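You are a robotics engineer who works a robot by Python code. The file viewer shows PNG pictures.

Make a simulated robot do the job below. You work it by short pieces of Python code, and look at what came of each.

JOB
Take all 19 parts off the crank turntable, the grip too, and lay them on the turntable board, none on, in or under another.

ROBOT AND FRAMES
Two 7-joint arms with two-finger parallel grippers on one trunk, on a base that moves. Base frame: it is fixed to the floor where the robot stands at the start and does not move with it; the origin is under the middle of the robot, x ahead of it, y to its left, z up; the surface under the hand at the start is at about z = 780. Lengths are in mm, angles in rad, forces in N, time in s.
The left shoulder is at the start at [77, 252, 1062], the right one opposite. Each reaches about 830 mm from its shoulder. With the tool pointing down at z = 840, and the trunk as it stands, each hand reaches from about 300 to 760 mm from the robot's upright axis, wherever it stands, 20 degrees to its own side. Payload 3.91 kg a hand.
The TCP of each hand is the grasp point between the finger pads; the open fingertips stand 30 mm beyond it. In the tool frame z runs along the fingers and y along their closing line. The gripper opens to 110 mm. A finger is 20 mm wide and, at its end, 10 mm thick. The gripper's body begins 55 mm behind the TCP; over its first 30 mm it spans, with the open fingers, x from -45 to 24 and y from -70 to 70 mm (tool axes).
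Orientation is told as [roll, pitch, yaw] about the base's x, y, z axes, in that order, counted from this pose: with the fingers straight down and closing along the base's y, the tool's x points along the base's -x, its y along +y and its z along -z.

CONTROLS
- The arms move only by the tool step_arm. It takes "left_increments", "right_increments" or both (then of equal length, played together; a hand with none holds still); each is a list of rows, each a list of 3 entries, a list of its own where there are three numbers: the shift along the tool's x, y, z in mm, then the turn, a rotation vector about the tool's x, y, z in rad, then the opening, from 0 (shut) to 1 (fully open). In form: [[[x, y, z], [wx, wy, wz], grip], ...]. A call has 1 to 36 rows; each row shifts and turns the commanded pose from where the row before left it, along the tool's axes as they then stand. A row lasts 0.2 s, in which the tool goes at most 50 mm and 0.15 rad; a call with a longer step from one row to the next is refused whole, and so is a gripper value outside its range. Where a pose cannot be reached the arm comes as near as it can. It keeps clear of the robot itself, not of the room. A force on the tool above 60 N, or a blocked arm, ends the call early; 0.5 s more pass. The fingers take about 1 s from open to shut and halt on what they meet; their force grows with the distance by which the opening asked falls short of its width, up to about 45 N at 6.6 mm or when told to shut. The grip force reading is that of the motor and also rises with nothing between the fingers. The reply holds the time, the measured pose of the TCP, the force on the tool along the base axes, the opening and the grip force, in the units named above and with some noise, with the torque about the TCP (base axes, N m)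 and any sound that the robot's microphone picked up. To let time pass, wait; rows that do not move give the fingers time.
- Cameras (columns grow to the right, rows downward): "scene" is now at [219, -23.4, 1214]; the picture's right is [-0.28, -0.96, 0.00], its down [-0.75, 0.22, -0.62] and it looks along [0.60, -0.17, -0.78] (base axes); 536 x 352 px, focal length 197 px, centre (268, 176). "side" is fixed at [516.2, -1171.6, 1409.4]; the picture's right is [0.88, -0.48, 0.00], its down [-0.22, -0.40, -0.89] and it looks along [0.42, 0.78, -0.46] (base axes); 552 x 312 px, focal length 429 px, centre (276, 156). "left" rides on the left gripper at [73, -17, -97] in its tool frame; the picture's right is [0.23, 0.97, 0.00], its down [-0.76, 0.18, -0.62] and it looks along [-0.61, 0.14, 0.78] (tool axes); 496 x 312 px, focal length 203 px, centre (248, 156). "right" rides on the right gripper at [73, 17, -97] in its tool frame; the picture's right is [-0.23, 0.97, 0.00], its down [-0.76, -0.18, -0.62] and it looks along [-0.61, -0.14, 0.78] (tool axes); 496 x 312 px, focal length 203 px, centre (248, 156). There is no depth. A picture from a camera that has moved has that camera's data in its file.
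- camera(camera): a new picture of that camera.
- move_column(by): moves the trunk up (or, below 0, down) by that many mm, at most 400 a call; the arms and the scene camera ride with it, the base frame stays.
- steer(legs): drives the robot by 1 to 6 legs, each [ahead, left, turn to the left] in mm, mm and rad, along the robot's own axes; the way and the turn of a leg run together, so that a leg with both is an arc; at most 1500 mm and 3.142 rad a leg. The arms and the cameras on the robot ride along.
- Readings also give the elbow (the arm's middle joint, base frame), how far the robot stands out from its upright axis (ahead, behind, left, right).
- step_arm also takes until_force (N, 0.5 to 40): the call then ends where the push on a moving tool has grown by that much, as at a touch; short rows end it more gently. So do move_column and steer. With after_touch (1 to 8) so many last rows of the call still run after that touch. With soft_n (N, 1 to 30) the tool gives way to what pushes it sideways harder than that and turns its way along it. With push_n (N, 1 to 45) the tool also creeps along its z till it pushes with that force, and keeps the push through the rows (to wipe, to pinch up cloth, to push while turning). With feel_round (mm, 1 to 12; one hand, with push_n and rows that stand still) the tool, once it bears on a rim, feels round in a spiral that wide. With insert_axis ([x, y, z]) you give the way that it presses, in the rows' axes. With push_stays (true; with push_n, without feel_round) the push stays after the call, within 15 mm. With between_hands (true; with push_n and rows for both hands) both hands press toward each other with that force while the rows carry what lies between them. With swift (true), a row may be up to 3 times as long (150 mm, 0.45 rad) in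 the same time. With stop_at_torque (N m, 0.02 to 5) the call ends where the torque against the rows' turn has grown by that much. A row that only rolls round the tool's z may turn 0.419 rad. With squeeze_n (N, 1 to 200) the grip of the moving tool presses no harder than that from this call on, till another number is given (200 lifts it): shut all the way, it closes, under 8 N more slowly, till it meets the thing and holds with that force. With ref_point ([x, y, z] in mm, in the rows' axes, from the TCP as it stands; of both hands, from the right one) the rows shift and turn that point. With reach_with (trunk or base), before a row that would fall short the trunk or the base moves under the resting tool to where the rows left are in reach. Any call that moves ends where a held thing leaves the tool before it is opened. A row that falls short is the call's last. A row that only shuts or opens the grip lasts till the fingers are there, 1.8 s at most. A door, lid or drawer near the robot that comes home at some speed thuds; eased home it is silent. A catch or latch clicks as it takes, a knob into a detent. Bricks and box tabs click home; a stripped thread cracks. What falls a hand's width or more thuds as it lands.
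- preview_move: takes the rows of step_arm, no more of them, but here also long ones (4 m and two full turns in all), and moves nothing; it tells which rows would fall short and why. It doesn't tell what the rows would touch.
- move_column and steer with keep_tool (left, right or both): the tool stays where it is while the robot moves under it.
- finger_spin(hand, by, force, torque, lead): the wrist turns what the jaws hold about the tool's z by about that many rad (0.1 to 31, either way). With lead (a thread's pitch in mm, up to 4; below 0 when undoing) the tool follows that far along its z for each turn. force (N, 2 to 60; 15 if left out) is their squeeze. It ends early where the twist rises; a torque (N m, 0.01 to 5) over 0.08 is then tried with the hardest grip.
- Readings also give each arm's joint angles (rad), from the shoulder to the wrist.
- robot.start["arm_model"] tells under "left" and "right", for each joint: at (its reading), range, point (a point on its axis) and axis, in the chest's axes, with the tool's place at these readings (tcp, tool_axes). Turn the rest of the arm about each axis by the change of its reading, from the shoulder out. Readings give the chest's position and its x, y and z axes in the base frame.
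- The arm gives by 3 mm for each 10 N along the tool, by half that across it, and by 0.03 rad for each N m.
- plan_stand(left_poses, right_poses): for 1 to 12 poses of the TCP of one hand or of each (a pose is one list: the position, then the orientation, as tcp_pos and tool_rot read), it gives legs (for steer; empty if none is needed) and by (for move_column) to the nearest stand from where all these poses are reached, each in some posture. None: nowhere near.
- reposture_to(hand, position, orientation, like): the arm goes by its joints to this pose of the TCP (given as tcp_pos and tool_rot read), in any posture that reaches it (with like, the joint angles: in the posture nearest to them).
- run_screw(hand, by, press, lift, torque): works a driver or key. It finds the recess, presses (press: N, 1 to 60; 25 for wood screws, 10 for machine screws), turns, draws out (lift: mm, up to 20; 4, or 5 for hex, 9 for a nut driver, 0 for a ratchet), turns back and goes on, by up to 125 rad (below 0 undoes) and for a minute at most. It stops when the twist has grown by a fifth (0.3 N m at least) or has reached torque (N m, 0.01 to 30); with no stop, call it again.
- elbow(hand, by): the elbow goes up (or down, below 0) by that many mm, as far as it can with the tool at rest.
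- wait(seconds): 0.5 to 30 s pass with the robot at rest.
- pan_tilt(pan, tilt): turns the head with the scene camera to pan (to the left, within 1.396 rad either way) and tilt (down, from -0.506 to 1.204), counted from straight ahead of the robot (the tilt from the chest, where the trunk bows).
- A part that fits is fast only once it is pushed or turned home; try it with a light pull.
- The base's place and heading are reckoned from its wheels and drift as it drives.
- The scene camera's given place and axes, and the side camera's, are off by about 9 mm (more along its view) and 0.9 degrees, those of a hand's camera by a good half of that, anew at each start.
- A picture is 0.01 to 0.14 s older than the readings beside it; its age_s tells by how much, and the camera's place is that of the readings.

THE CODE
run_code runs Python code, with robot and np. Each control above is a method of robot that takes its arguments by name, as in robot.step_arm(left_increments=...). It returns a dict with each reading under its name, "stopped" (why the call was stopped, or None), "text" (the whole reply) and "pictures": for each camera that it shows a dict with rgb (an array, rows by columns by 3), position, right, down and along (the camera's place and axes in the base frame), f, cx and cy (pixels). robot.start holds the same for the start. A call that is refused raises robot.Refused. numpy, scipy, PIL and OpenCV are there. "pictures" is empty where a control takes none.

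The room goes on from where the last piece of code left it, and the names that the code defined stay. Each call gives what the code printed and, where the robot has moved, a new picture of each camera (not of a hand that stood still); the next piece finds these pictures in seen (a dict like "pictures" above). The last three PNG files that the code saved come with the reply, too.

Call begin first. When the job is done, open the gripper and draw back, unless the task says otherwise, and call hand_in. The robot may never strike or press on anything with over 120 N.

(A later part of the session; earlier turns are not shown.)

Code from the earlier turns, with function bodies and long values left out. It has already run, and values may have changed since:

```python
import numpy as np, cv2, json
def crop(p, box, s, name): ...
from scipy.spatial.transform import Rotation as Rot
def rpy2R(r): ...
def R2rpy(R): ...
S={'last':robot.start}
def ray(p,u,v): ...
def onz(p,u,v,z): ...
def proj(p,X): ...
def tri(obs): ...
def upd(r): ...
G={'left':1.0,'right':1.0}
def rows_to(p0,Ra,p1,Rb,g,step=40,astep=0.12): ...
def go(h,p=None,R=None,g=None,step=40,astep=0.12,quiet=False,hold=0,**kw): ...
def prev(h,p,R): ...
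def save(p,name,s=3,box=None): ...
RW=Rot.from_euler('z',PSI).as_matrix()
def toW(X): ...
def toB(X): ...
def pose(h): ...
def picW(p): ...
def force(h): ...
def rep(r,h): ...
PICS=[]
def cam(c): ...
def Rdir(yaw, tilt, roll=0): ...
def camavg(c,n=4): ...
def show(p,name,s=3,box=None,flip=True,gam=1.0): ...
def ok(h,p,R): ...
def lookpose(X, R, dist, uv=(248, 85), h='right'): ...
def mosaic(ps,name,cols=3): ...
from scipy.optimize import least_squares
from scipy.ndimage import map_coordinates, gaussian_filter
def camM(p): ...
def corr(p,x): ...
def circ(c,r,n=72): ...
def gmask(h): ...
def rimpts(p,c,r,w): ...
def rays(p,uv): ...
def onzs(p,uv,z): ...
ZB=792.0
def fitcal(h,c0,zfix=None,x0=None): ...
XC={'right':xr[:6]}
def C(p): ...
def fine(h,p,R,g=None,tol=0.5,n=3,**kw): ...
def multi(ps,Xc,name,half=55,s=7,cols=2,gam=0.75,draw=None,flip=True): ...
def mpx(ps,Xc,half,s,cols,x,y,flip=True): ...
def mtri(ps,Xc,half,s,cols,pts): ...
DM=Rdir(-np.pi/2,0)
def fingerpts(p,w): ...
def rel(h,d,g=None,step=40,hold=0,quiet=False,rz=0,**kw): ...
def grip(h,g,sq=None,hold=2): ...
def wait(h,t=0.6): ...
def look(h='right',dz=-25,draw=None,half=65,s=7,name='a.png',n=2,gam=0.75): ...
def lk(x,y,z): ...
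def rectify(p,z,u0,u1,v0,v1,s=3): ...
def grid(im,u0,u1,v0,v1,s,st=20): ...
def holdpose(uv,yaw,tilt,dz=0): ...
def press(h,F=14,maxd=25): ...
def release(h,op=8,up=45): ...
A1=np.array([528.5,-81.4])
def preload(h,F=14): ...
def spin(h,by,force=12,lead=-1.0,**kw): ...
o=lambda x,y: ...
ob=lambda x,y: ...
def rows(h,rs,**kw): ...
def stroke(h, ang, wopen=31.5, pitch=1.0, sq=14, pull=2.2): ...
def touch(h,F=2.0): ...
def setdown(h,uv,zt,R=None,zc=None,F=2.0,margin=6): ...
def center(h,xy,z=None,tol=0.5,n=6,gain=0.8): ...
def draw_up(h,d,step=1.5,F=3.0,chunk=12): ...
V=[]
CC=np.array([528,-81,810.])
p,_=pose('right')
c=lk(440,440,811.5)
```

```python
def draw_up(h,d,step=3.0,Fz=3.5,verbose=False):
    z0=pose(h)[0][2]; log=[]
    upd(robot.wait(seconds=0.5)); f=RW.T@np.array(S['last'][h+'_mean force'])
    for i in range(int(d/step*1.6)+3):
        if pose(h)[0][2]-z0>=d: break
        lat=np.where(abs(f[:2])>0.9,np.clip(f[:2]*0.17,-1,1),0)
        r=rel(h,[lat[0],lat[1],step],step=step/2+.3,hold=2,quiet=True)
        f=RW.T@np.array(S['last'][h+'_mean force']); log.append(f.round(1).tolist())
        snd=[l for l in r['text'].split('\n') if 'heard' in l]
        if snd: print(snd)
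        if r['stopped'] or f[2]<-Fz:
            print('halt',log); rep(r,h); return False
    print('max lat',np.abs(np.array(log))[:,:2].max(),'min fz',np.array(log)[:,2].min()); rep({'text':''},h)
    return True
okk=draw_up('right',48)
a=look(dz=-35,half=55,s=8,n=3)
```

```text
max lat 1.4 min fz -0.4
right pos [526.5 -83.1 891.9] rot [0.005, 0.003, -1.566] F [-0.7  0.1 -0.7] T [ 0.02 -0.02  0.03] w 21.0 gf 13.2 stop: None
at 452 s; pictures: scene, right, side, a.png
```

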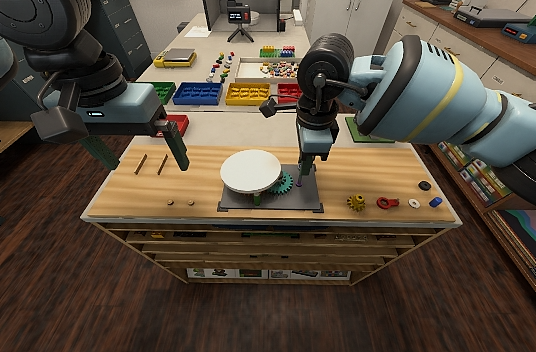

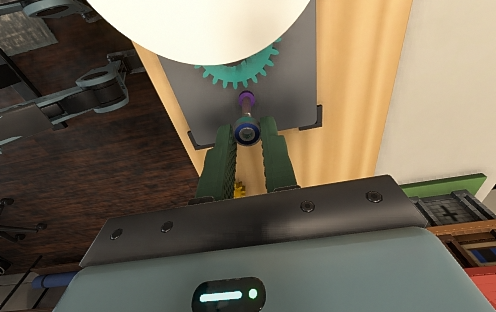

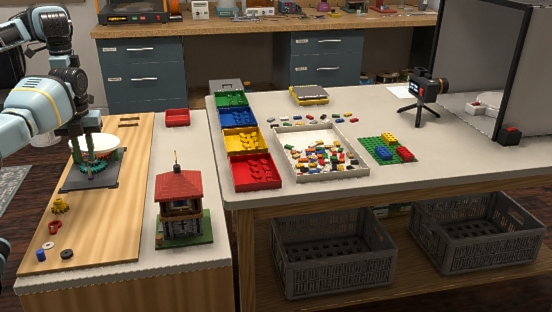

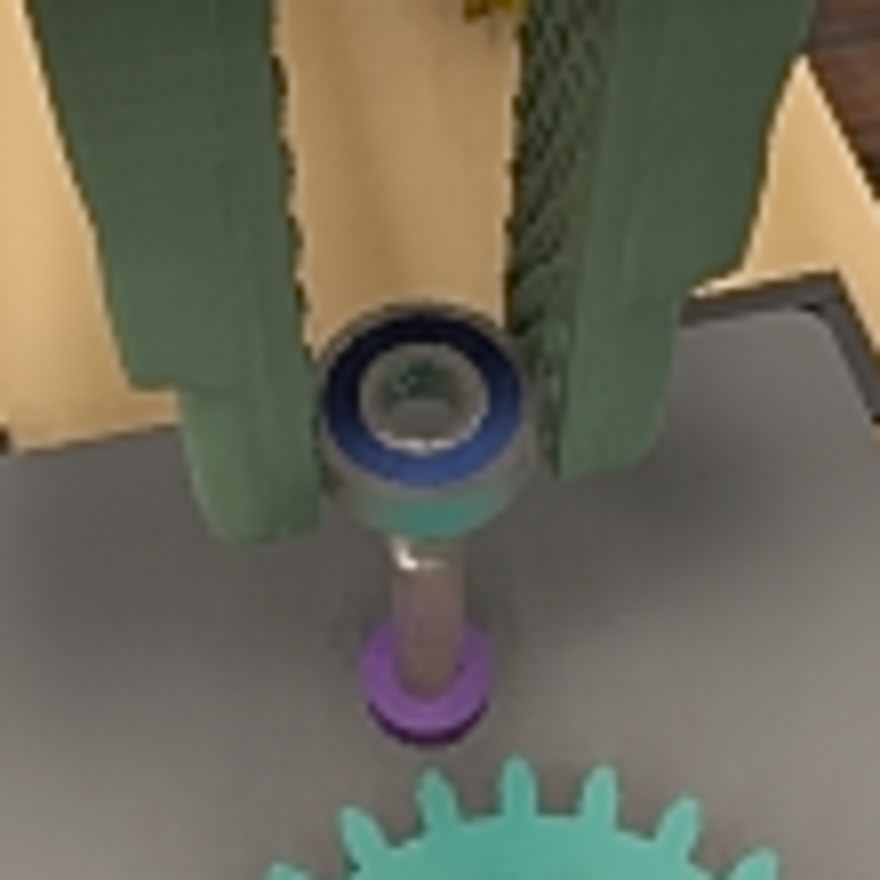

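```python
rel('right',[0,0,12],quiet=True)
setdown('right',(642,-95),ZB+31,DM)
release('right',up=50)
a=look(dz=-70,name='b.png')
rel('right',[0,0,30],quiet=True)
go('right',[*A1,902],DM,g=27/110,quiet=True)
go('right',[528,-82,852],DM,step=10,hold=2)
p,_=pose('right')
a=look(dz=-42,half=55,s=8,n=3,draw=[circ([p[0],p[1],804.5],8)])
```

```text
right pos [641.8 -94.8 827.9] rot [-0.002, -0.003, -1.565] F [ 0.3 -0.3 -0.1] T [ 0.03  0.01 -0.02] w 21.0 gf 13.4 stop: None 
right pos [643.4 -95.1 821.8] rot [0.0, -0.003, -1.565] F [-1.4 -0.3  0.7] T [-0.05  0.02  0.02] w 21.0 gf 13.0 stop: stopped in row 9 (right hand): the force on the tool changed by as much as was asked; the commanded pose now lies on the row's line, as far along as the tool got 
right pos [643.5 -95.1 821.8] rot [0.0, -0.003, -1.565] F [-0.4 -0.4 -0.5] T [-0.02 -0.03 -0.04] w 21.0 gf 13.4 stop: None 
right pos [643.5 -95.1 821.8] rot [0.0, -0.003, -1.565] F [-0.   1.1  0.8] T [0.03 0.02 0.01] w 28.7 gf 0.1 stop: None 
right pos [642.7 -94.4 872.6] rot [0.0, -0.003, -1.565] F [ 0.6 -0.2 -0.5] T [-0.02  0.03  0.02] w 28.7 gf 0.1 stop: None 
right pos [528.5 -82.8 851.4] rot [-0.001, 0.002, -1.574] F [-0.5  0.6 -0.2] T [-0.02 -0.02  0.01] w 26.9 gf 0.0 stop: None
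at 464 s; pictures: scene, right, side, b.png, a.png
```

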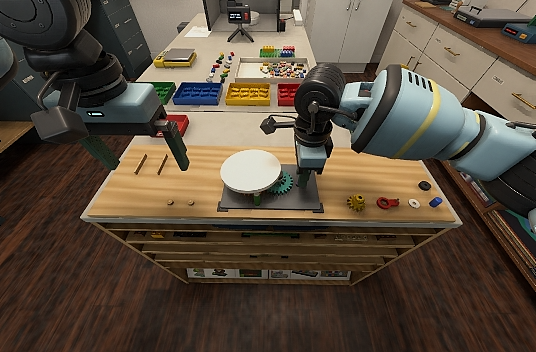

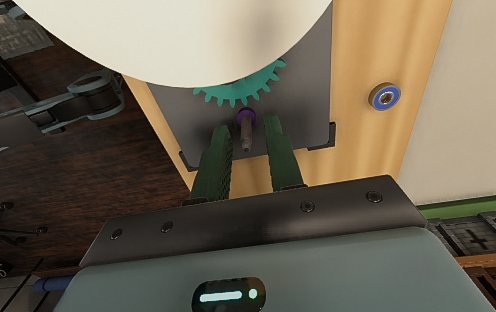

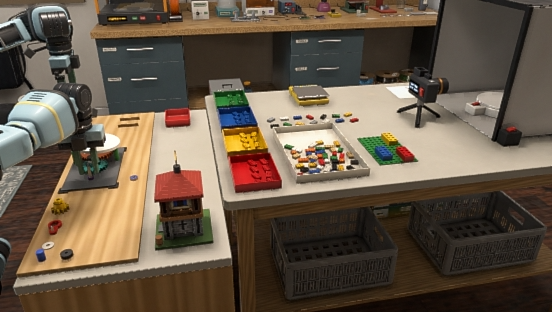

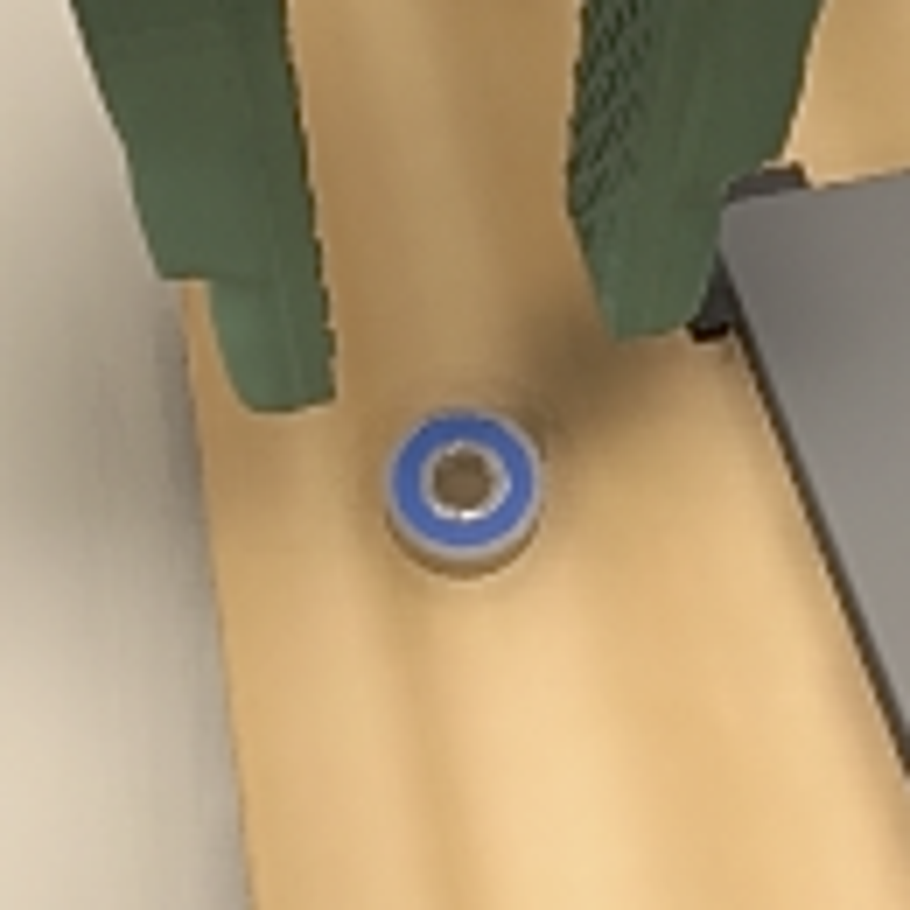

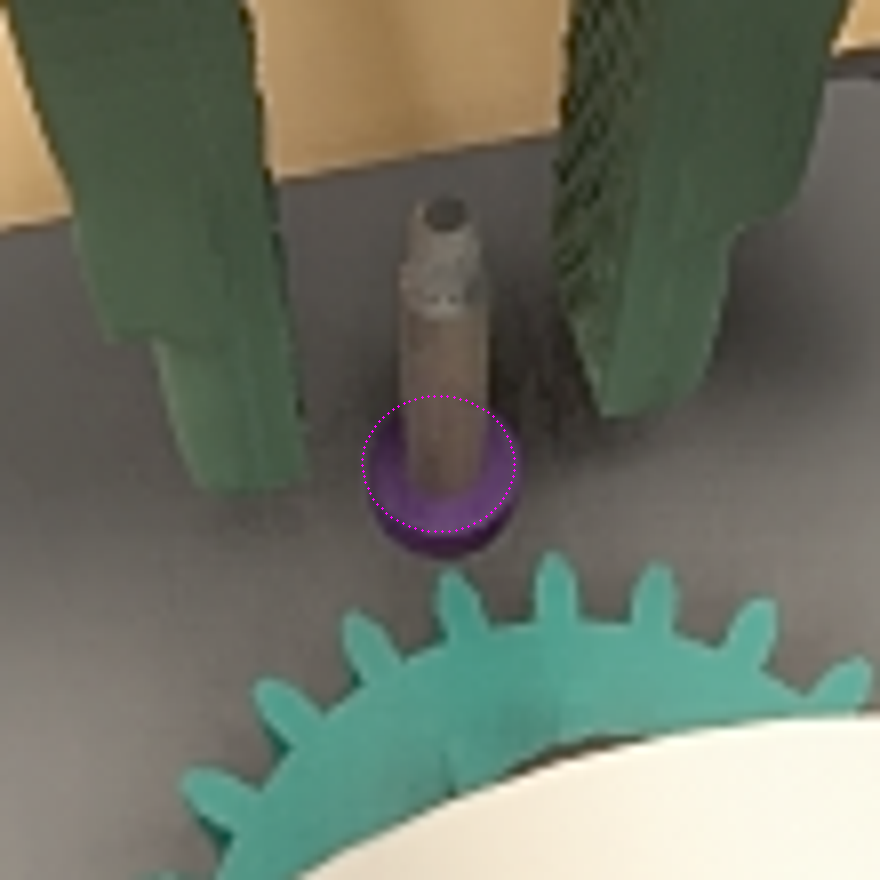

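```python
rel('right',[-0.4,0.3,-14],step=5,hold=1)
r=rel('right',[0,0,-11],step=0.8,until_force=2)
grip('right',0,14); wait('right')
okk=draw_up('right',58)
a=look(dz=-35,half=55,s=8,n=3)
```

```text
right pos [527.1 -83.7 838.6] rot [0.0, 0.003, -1.574] F [ 0.8 -0.4 -0.2] T [-0.01  0.02  0.03] w 26.9 gf 0.1 stop: None 
right pos [527.7 -83.9 831. ] rot [0.0, 0.002, -1.576] F [ 0.  -0.5  0.7] T [-0.05 -0.04 -0.03] w 26.9 gf 0.1 stop: stopped in row 12 (right hand): the force on the tool changed by as much as was asked; the commanded pose now lies on the row's line, as far along as the tool got 
right pos [527.8 -83.4 831.1] rot [-0.003, 0.003, -1.567] F [-1.6 -0.3 -0.1] T [-0.03  0.07 -0.02] w 15.7 gf 11.0 stop: None 
right pos [527.8 -83.4 831.1] rot [-0.003, 0.003, -1.567] F [-2.2  0.3 -0.2] T [0.04 0.05 0.01] w 15.7 gf 11.6 stop: None 
max lat 0.8 min fz -0.6
right pos [527.9 -82.9 889.7] rot [-0.0, 0.001, -1.567] F [-0.  -0.2 -0.4] T [ 0.01  0.03 -0.02] w 15.7 gf 11.0 stop: None
at 489 s; pictures: scene, right, side, a.png
```

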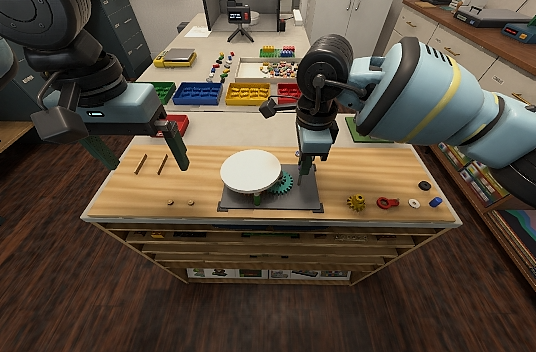

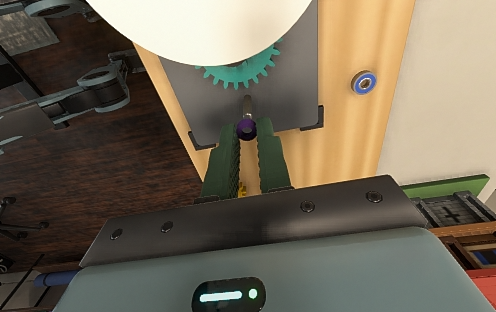

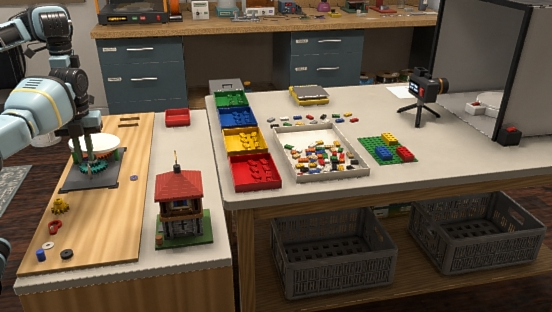

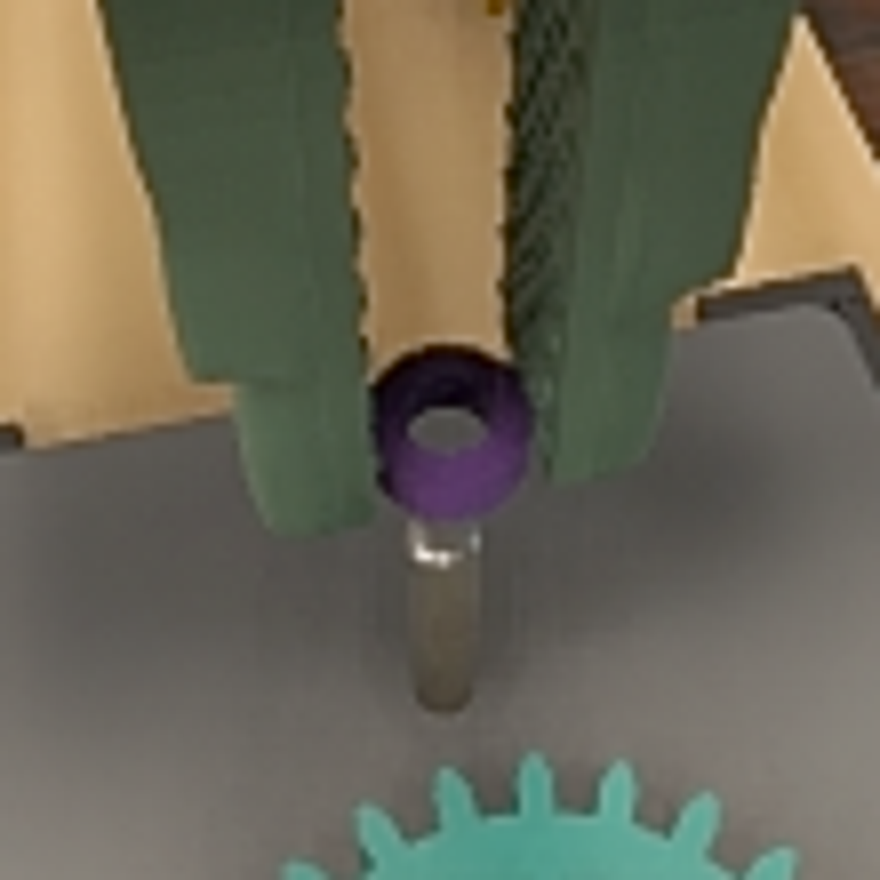

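```python
rel('right',[0,0,12],quiet=True)
setdown('right',(642,-52),ZB+31,DM)
release('right',up=50)
a=look(dz=-70,name='b.png')
rel('right',[0,0,50],quiet=True)
go('right',[540,-150,940],Rdir(-3.0,0),quiet=True)
DP=Rdir(np.pi/2,0)
go('right',[530,-100,940],DP)
print(S['last']['right_joint angles'])
for p in ([529,-43,875],[598,-312,822],[598,-312,900]): print(p,ok('right',p,DP))
print(S['last']['left_joint angles'])
for p in ([529,115,940],[529,115,875],[598,-158,822],[598,-158,900]): print(p,ok('left',p,DM))
```

```text
right pos [640.6 -53.2 828.5] rot [-0.003, -0.005, -1.574] F [-1.  -0.4  0.7] T [-0.03 -0.02  0.02] w 15.7 gf 11.6 stop: None 
right pos [641.1 -52.4 822. ] rot [-0.003, -0.005, -1.574] F [-0.1 -0.1  0.2] T [-0.   -0.02 -0.01] w 15.7 gf 11.9 stop: stopped in row 11 (right hand): the force on the tool changed by as much as was asked; the commanded pose now lies on the row's line, as far along as the tool got 
right pos [641.2 -52.2 822. ] rot [-0.003, -0.007, -1.574] F [-1.  -0.2 -0.4] T [-0.04 -0.   -0.01] w 15.7 gf 11.6 stop: None 
right pos [641.2 -52.2 822. ] rot [-0.003, -0.007, -1.574] F [ 0.1 -0.1 -0.4] T [ 0.02 -0.02 -0.02] w 23.5 gf 0.1 stop: None 
right pos [641.5 -53.9 872.1] rot [-0.001, -0.005, -1.574] F [-0.1 -0.3  1. ] T [-0.03 -0.01  0.01] w 23.5 gf 0.1 stop: None 
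right pos [ 530.7 -100.1  940.5] rot [0.0, 0.004, 1.576] F [ 0.2 -1.   0.5] T [-0.01 -0.01  0.  ] w 23.5 gf 0.1 stop: None 
[2.183, 0.429, -1.426, 1.614, -1.524, 1.738, 2.745]
[529, -43, 875] True
[598, -312, 822] True
[598, -312, 900] True
[2.382, 0.829, -1.517, 2.019, 1.827, -1.71, 1.227]
[529, 115, 940] True
[529, 115, 875] True
NO [598, -158, 822] left hand would fall short: row 9, 10, 11, 12, 13, 14 (row 9: the arm would meet the other arm; short by 18.0 mm and 0.07 rad; no clear posture reaches the last pose from here; it does with the base 0
[598, -158, 822] False
NO [598, -158, 900] left hand would fall short: row 9, 10, 11, 12, 13, 14 (row 9: the arm would meet the other arm; short by 8.0 mm and 0.035 rad; no clear posture reaches the last pose from here; it does with the base 2
[598, -158, 900] False
at 506 s; pictures: scene, right, side, b.png
```

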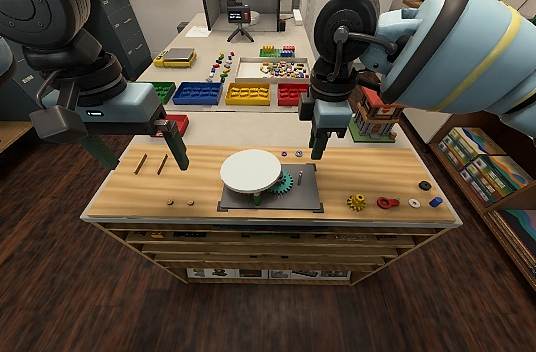

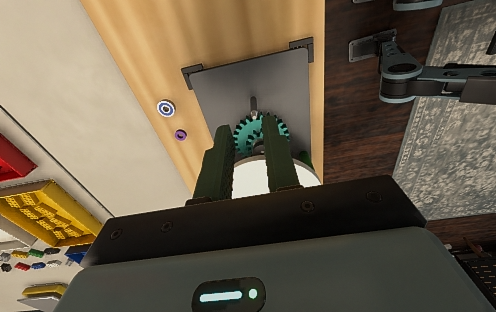

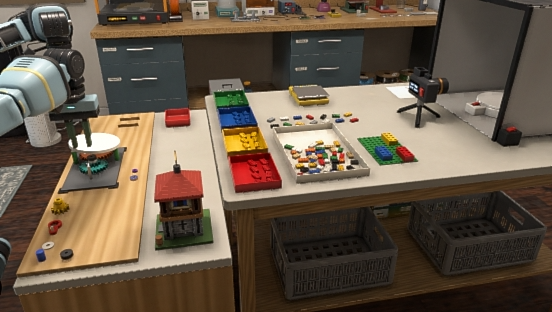

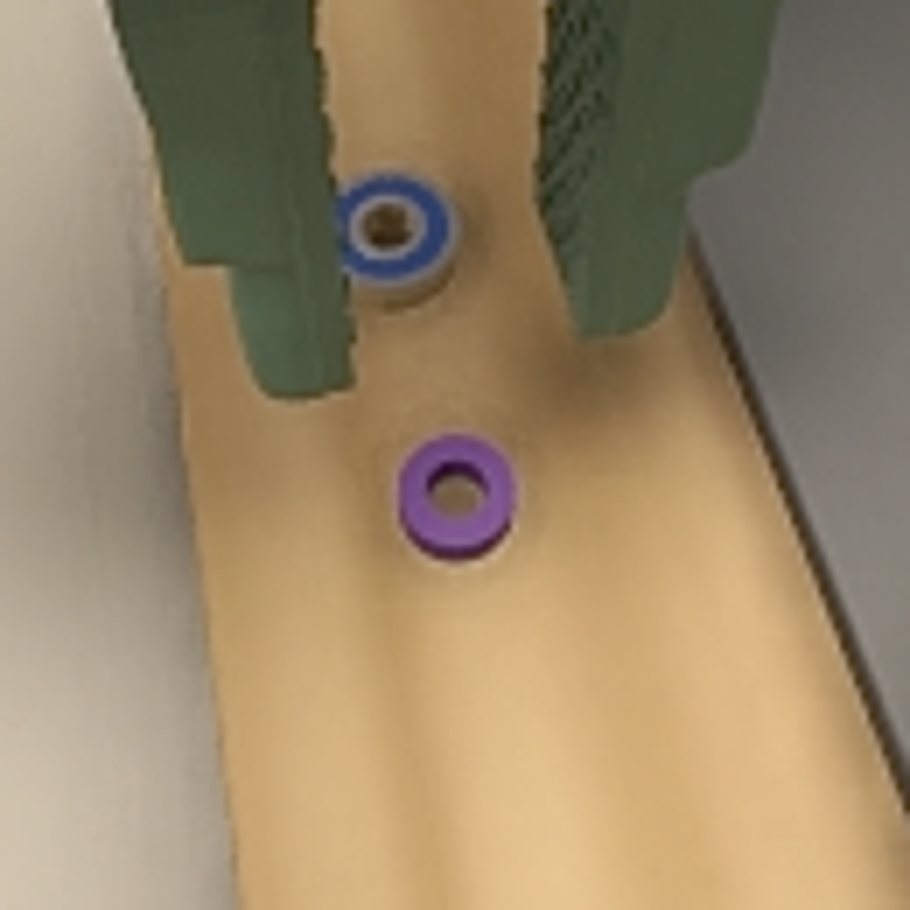

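```python
def rows2(d,step=20):
    d=np.array(d,float); n=max(1,int(np.ceil(np.linalg.norm(d)/step)))
    out={}
    for h in('left','right'):
        _,R=pose(h); out[h+'_increments']=[[(R.T@d/n).tolist(),[0,0,0],float(G[h])]]*n
    return out
def cat2(*rs):
    return {k:sum([r[k] for r in rs],[]) for k in rs[0]}
def both(r):
    rep(r,'left'); rep(r,'right')
go('right',[528.5,-46,905],DP,g=50/110,hold=2,squeeze_n=200)
go('left',[528.5,150,940],DM,g=50/110,quiet=True,squeeze_n=200)
if ok('left',[528.5,118,905],DM): go('left',[528.5,118,905],DM,hold=2)
for dest in ([0,0,-31],):
    print(robot.preview_move(**rows2(dest))['text'])
print(robot.preview_move(**cat2(rows2([0,0,20]),rows2([70,-272,0]),rows2([0,0,-103])))['text'])
a=camavg('right',2); b=camavg('left',2)
multi([a],[528.5,-33,850],'a.png',half=70,s=6,cols=1,draw=[circ([528.5,36,854],69.5,200)])
multi([b],[528.5,105,850],'b.png',half=70,s=6,cols=1,draw=[circ([528.5,36,854],69.5,200)])
```

```text
right pos [529.3 -46.8 904.6] rot [0.0, -0.002, 1.564] F [ 0.3  0.2 -0.2] T [ 0.    0.   -0.02] w 50.1 gf 0.1 stop: None 
left pos [530.5 119.8 907.4] rot [-0.002, 0.002, -1.567] F [-0.2  0.   0.7] T [0.01 0.   0.  ] w 49.8 gf 0.0 stop: None 
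every row is in reach
left hand would fall short: row 14, 15, 16 (row 14: the arm would meet the robot's body; short by 18.0 mm and 0.0 rad; no clear posture reaches the last pose from here; it does with the base 0.0 mm ahead and -100.0 to the left and the trunk moved by -300.0; with reach_with the robot looks for a place from which the rows are in reach)
at 511 s; pictures: scene, right, left, side, a.png, b.png
```

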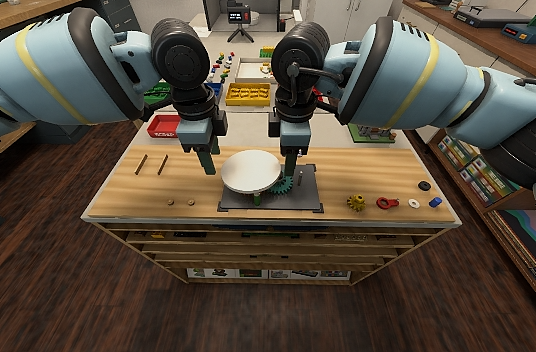

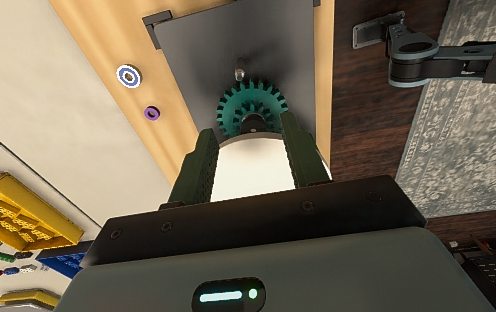

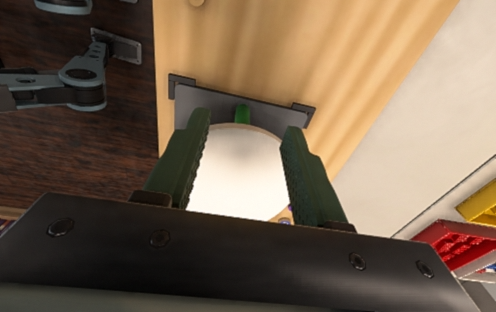

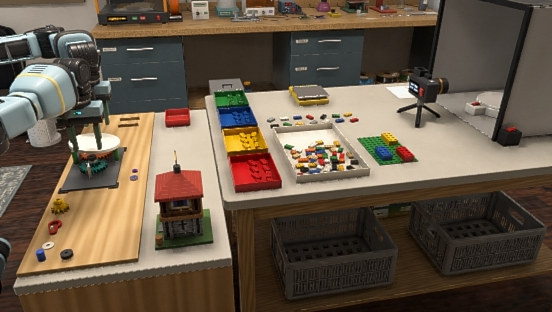

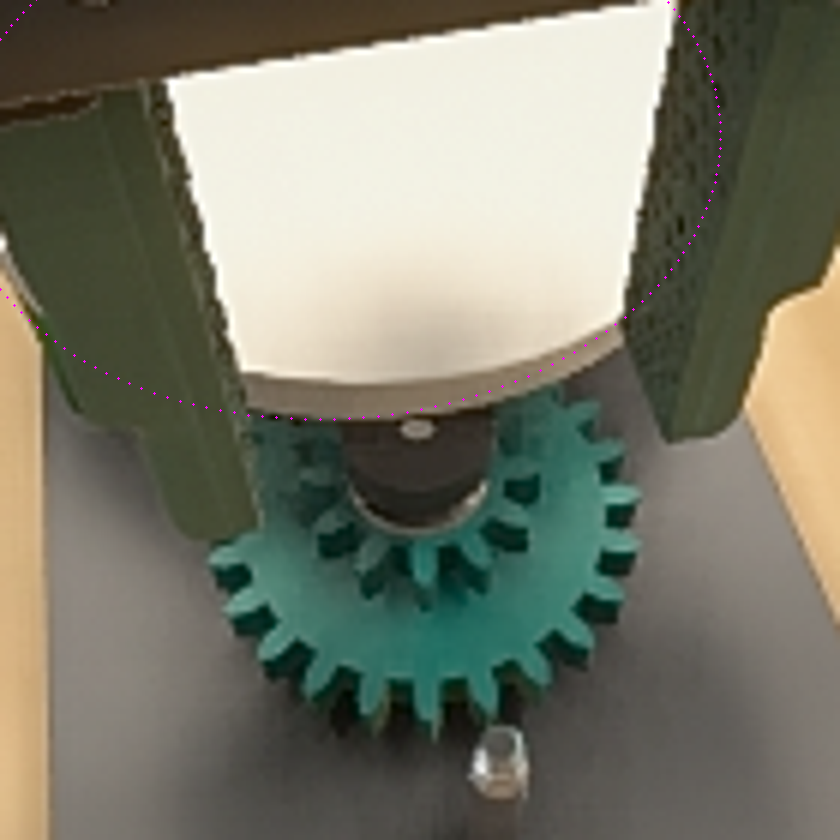

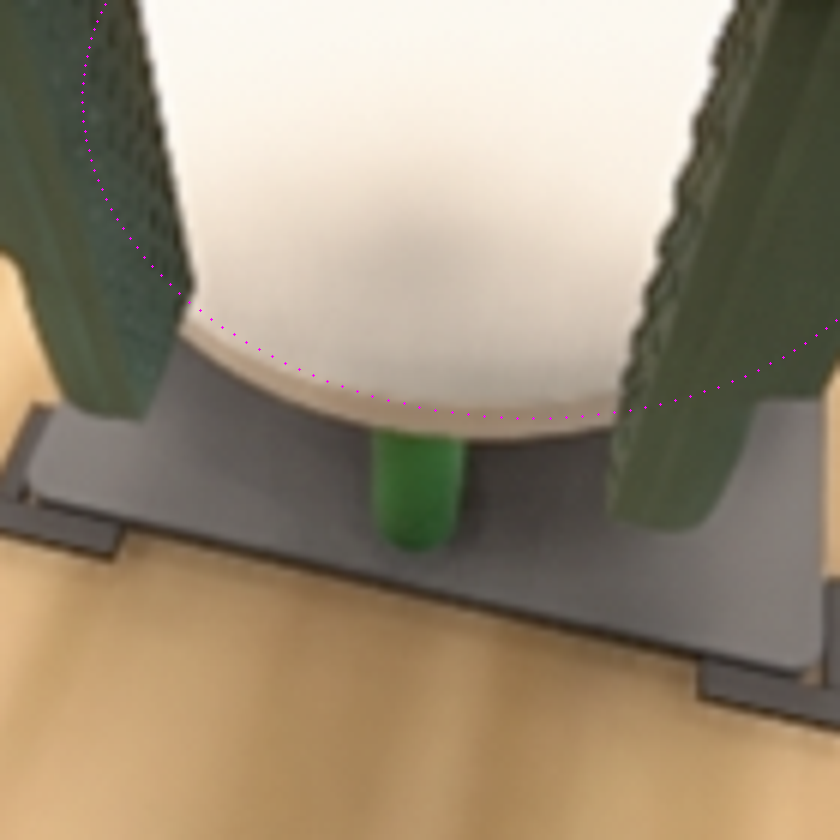

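```python
def platepts():
    o=[]
    for t in np.linspace(0,1,40):
        o+=[[459+139*t,-127.5,800],[459+139*t,107,800],[459,-127.5+234.5*t,800],[598,-127.5+234.5*t,800]]
    return np.array(o)
dr=[circ([528.5,36,854],69.5,200),platepts(),circ([528.3,-82,848.5],3,20),circ([528.5,36,844],69.5,200)]
multi([a],[528.5,-63,830],'a.png',half=110,s=5,cols=1,draw=dr)
multi([b],[528.5,105,850],'b.png',half=110,s=5,cols=1,draw=dr)
print(a['tool'][0],C(a)['position'],b['tool'][0],C(b)['position'])
```

```text
[529.01 -46.43 904.9 ] [ 510.6  -131.19 1010.2 ] [530.45 119.79 907.4 ] [516.81 188.61 996.04]
at 511 s; pictures: a.png, b.png
```

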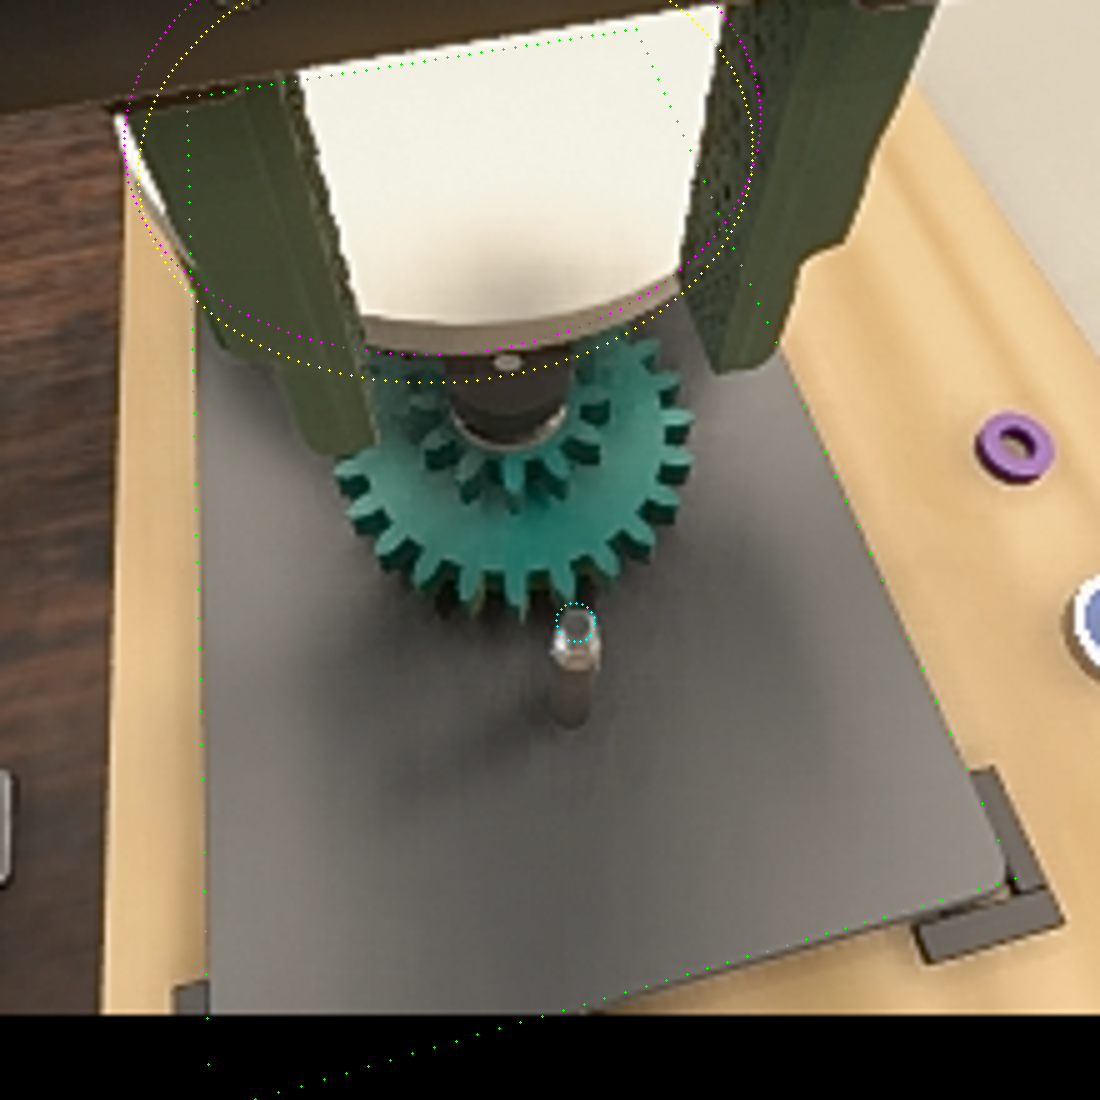

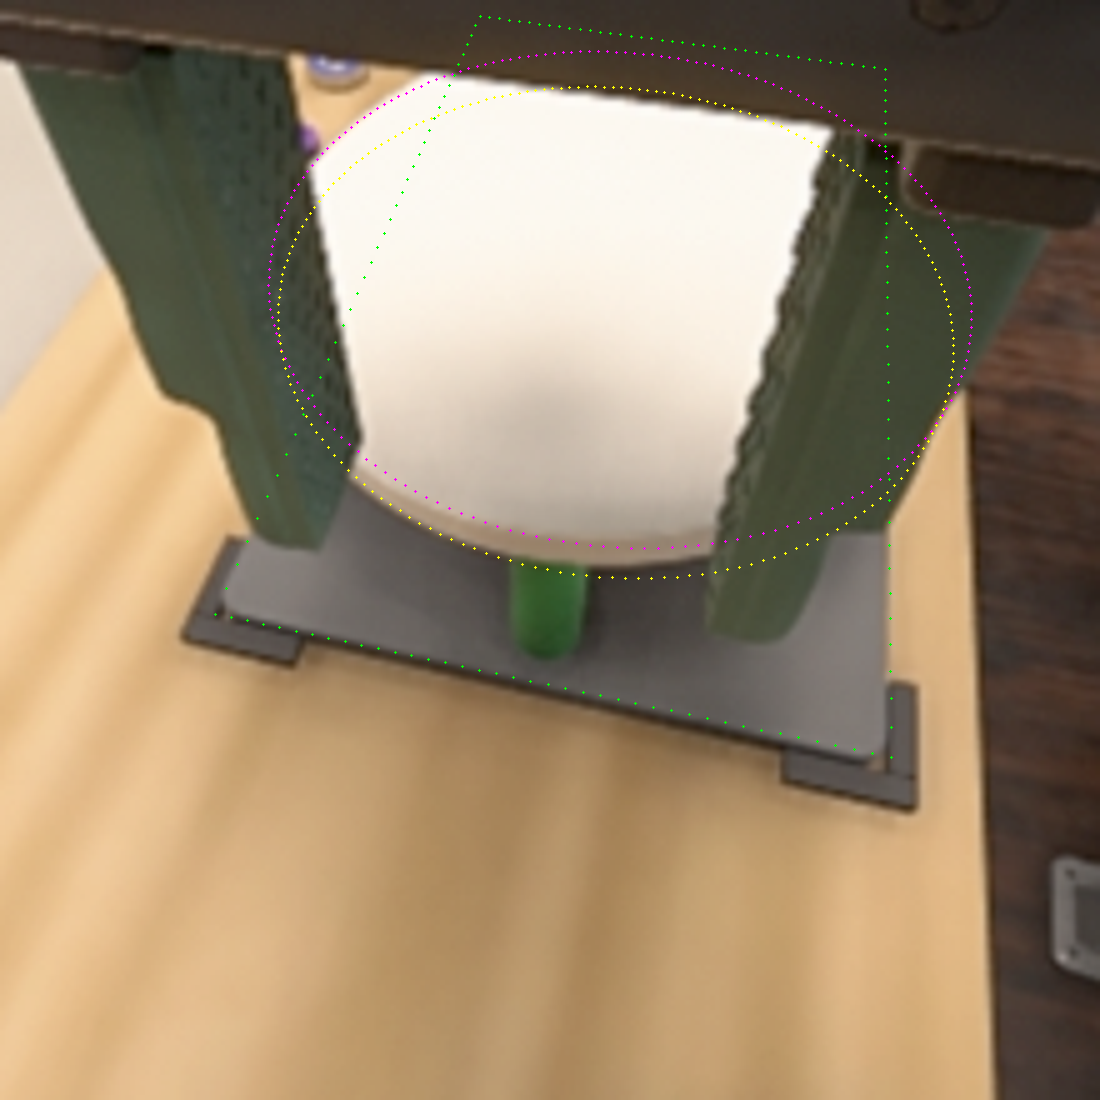

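```python
for p in PICS:
    if p['cam'] not in XC: continue
    q=C(p)
    if q['position'][2]<900: continue
    try:
        e=rimpts(q,[528.5,36,854],69.5,10)
    except Exception as ex: continue
    if len(e)<12: continue
    X=onzs(q,e,854); d=np.linalg.norm(X[:,:2]-[528.5,36],axis=1)-69.5
    print(p['id'],p['cam'],q['position'].round(0),len(e),'med',np.median(d).round(1),'range',np.percentile(d,[15,85]).round(1))
```

```text
1 right [ 332. -176.  913.] 55 med 2.8 range [-0.6  7.4]
4 right [ 381.   19. 1040.] 86 med 0.1 range [-0.2  1. ]
5 right [ 420.  -70. 1047.] 89 med 0.0 range [-0.3  0.4]
6 right [ 472.  -30. 1060.] 80 med 0.3 range [-0.9  1.3]
7 right [ 450.   28. 1043.] 75 med 0.1 range [-0.5  0.4]
8 right [ 475.   -8. 1108.] 69 med 0.1 range [-0.1  0.4]
9 right [ 474.   99. 1062.] 87 med 0.1 range [-1.4  2. ]
10 right [ 514.  111. 1064.] 73 med 0.2 range [-0.7  0.5]
11 right [ 395.  113. 1044.] 83 med -0.0 range [-0.7  1.1]
12 right [ 390.  -99. 1091.] 60 med -0.2 range [-0.6  0.8]
14 right [449.  55. 988.] 50 med -0.6 range [-1.1  0.3]
15 right [ 455.  -70. 1025.] 32 med -1.4 range [-2.4  0.6]
16 right [377. -74. 961.] 32 med -4.6 range [-5.8  2.5]
17 right [ 433. -186.  975.] 24 med 1.1 range [0.4 1.8]
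18 right [432.  -3. 990.] 31 med -0.9 range [-1.  -0.7]
22 left [ 401.   48. 1034.] 75 med 0.4 range [-1.   1.3]
23 left [ 436.  130. 1018.] 78 med -0.4 range [-1.5  0.7]
24 left [ 483.   89. 1053.] 66 med -0.4 range [-1.6  1.2]
25 left [ 470.   46. 1027.] 55 med 0.3 range [-0.3  0.5]
26 left [ 486.   78. 1099.] 62 med 0.5 range [-0.2  1. ]
27 left [ 484.  -17. 1055.] 71 med -0.4 range [-1.5  1.3]
28 left [ 517.  -27. 1056.] 69 med 0.3 range [-0.2  0.6]
29 left [ 416.  -15. 1028.] 71 med -0.1 range [-0.6  0.8]
30 left [357.  65. 976.] 84 med 0.6 range [0.2 1.3]
31 left [ 405.  170. 1083.] 52 med -0.2 range [-0.7  1.3]
40 right [548.   0. 994.] 28 med -1.3 range [-1.5 -1.1]
41 right [549.   1. 980.] 30 med -1.8 range [-3.1 -0. ]
42 right [506.  -0. 979.] 30 med -0.8 range [-0.9 -0.7]
43 right [603. -40. 978.] 32 med -1.3 range [-2.2  1.8]
44 right [533.   2. 980.] 29 med -0.9 range [-1.  -0.7]
47 right [522.   3. 981.] 29 med -1.6 range [-1.8 -1.1]
49 right [ 515. -166.  999.] 13 med 1.4 range [-0.2  1.6]
50 right [611. -95. 990.] 44 med 0.8 range [-0.7  3. ]
53 right [547.   1. 992.] 30 med -0.2 range [-0.9  0.3]
55 right [562.  -5. 982.] 33 med 0.3 range [0.1 0.8]
56 right [562.  -5. 972.] 33 med -0.1 range [-1.1  0.5]
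57 right [561.  -5. 978.] 33 med 0.3 range [-0.   0.5]
65 right [546.  -2. 984.] 28 med 1.4 range [1.1 3.8]
66 right [ 547.   -1. 1012.] 28 med 0.5 range [0.3 3.1]
70 right [548.  -0. 964.] 25 med 1.9 range [1.6 3.9]
71 right [545.  -2. 947.] 23 med 1.3 range [0.9 3.3]
72 right [546.  -2. 998.] 28 med 0.5 range [0.  2.2]
73 right [661. -12. 975.] 19 med -0.1 range [-0.8  3. ]
74 right [548.  -3. 958.] 25 med 1.2 range [1.  3.6]
75 right [546.  -0. 996.] 28 med -0.7 range [-1.1  1.1]
76 right [661.  28. 978.] 28 med 3.4 range [1.5 5.7]
77 right [ 511. -131. 1010.] 19 med -3.7 range [-7.8 -0. ]
78 left [517. 189. 996.] 19 med 3.1 range [-7.5  4.7]
at 511 s; pictures: none, as the robot has not moved
```

```python
rel('right',[0,-60,40],quiet=True)
rel('left',[-40,20,40],quiet=True)
go('left',[420,100,940],Rdir(-0.4,0.5),g=1,quiet=True)
go('left',[400,50,880],Rdir(-0.2,0.85),quiet=True)
go('left',[400,40,840],Rdir(-0.2,0.85),step=15,hold=2)
b=camavg('left',5)
multi([b],[528,36,830],'b.png',half=85,s=8,cols=1,gam=0.55,draw=[circ([528.5,36,854],69.5,100),circ([528.5,36,844],69.5,100)])
```

```text
left pos [399.5  39.5 839.2] rot [0.004, -0.851, -0.2] F [0.1 0.3 0.5] T [-0.02  0.02 -0.04] w 110.0 gf 0.0 stop: None
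at 518 s; pictures: scene, right, left, side, b.png
```

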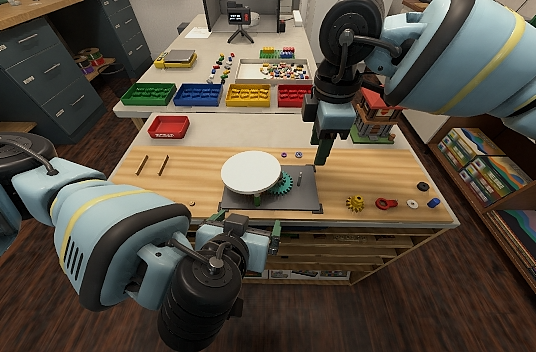

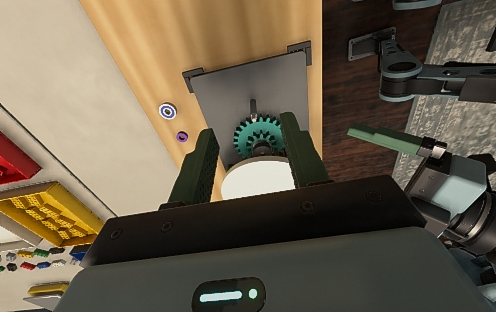

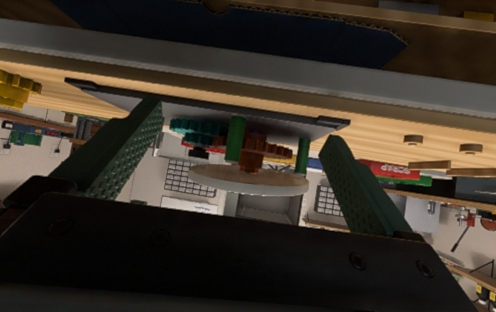

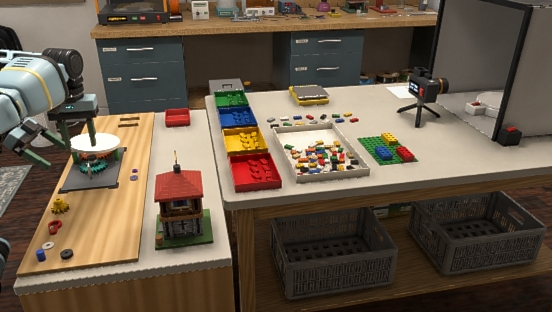

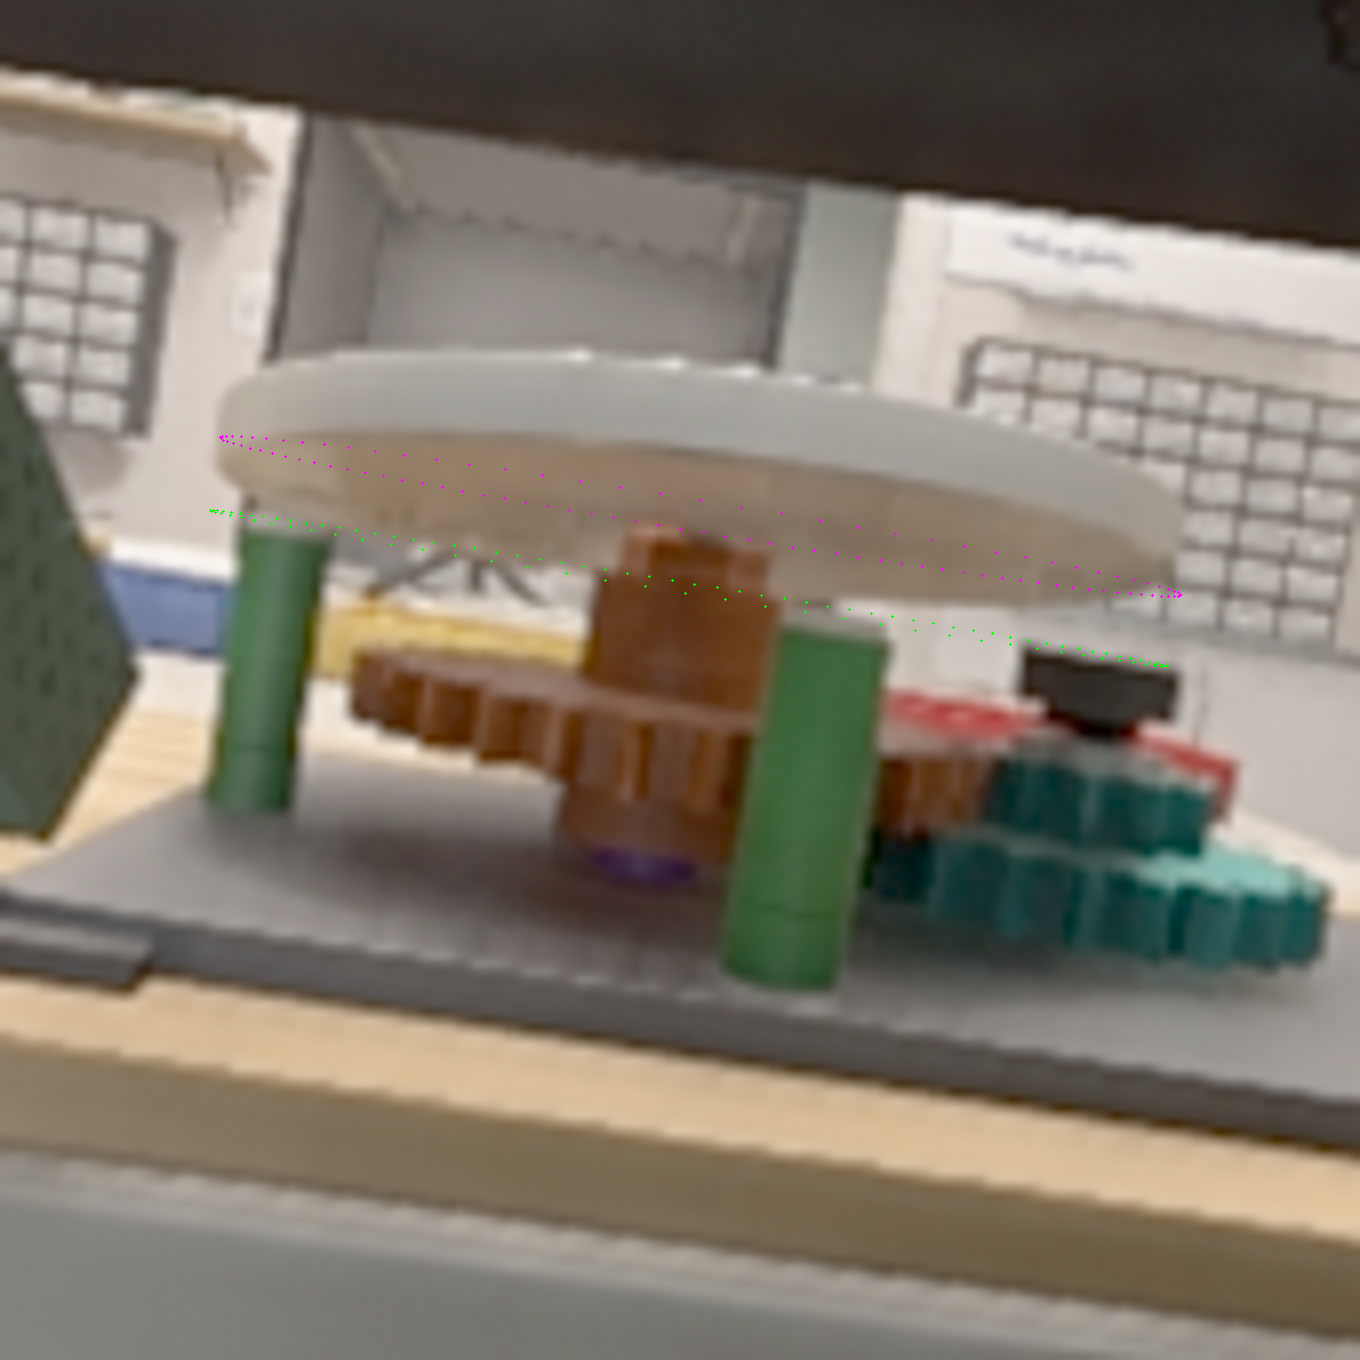

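```python
bl=b
go('left',[385,45,860],Rdir(-0.2,0.85),step=15,quiet=True)
go('left',[385,60,930],Rdir(-0.2,0.6),quiet=True)
W=[]
PC=np.array([528,36,860.])
for yaw,tilt,dist,uv in [(-0.2,0.35,240,(250,85)),(-1.3,0.3,240,(250,85)),(-0.6,0.0,230,(245,85))]:
    R=Rdir(yaw,tilt); p=lookpose(PC,R,dist,uv,'left'); print(p)
    if p[2]>925 and ok('left',p,R):
        go('left',p,R,hold=2,quiet=True); W.append(camavg('left',2))
go('left',[500,170,960],DM,quiet=True)
for yaw,tilt,dist,uv in [(1.5,0.3,250,(250,85))]:
    R=Rdir(yaw,tilt); p=lookpose(PC,R,dist,uv,'right'); print(p)
    if p[2]>925 and ok('right',p,R):
        go('right',p,R,hold=2,quiet=True,g=1); W.append(camavg('right',2))
def circ3(x,n=90,dz=0):
    Rr=Rot.from_rotvec([x[3],x[4],0]).as_matrix()
    return x[:3]+(circ([0,0,dz],69.5,n))@Rr.T
def rimpts3(p,X,w):
    B=gaussian_filter(p['rgb'][...,2].astype(float),0.6); m=gmask(p['cam'])
    uv=proj(p,X); out=[]
    tg=np.roll(uv,-1,0)-np.roll(uv,1,0); nr=np.stack([tg[:,1],-tg[:,0]],1); nr/=np.linalg.norm(nr,axis=1)[:,None]
    if ((uv-uv.mean(0))*nr).sum()<0: nr=-nr
    s=np.arange(-w,w+.01,0.1)
    for a_,n in zip(uv,nr):
        pts=a_+s[:,None]*n
        if pts.min()<2 or pts[:,0].max()>493 or pts[:,1].max()>309: continue
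        if not m[pts[:,1].astype(int),pts[:,0].astype(int)].all(): continue
        v=map_coordinates(B,[pts[:,1]-.5,pts[:,0]-.5],order=3,mode='nearest')
        g=-np.gradient(v,0.1); i=g.argmax()
        if g[i]>15 and 0<i<len(s)-1: out.append(pts[i])
    return np.array(out)
def fitplatter(W,x):
    for w in (8,4,2):
        E=[rimpts3(C(p),circ3(x),w) for p in W]
        def res(x):
            n=Rot.from_rotvec([x[3],x[4],0]).apply([0,0,1]); o=[]
            for p,e in zip(W,E):
                if len(e)==0: continue
                q=C(p); d=rays(q,e); X=q['position']+d*(((x[:3]-q['position'])@n)/(d@n))[:,None]
                o.append(np.linalg.norm(X-x[:3],axis=1)-69.5)
            return np.concatenate(o)
        s=least_squares(res,x,loss='soft_l1',f_scale=.4,x_scale=[1,1,1,.01,.01]); x=s.x
    print(x[:3],np.round(x[3:],3).tolist(),np.median(abs(s.fun))); return x
xp=fitplatter(W,np.array([528.5,36,861,-0.04,0.11]))
multi(W+[bl],PC,'a.png',half=80,s=3,cols=3,draw=[circ3(xp),circ3(xp,dz=-9)])
```

```text
[479.79  43.06 979.84]
[514.05  76.33 982.12]
[527.76  40.24 979.79]
[525.54 -13.43 989.84]
[530.12  37.76 860.1 ] [-0.045, 0.111] 0.3514319650793283
at 528 s; pictures: scene, right, left, side, a.png
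```

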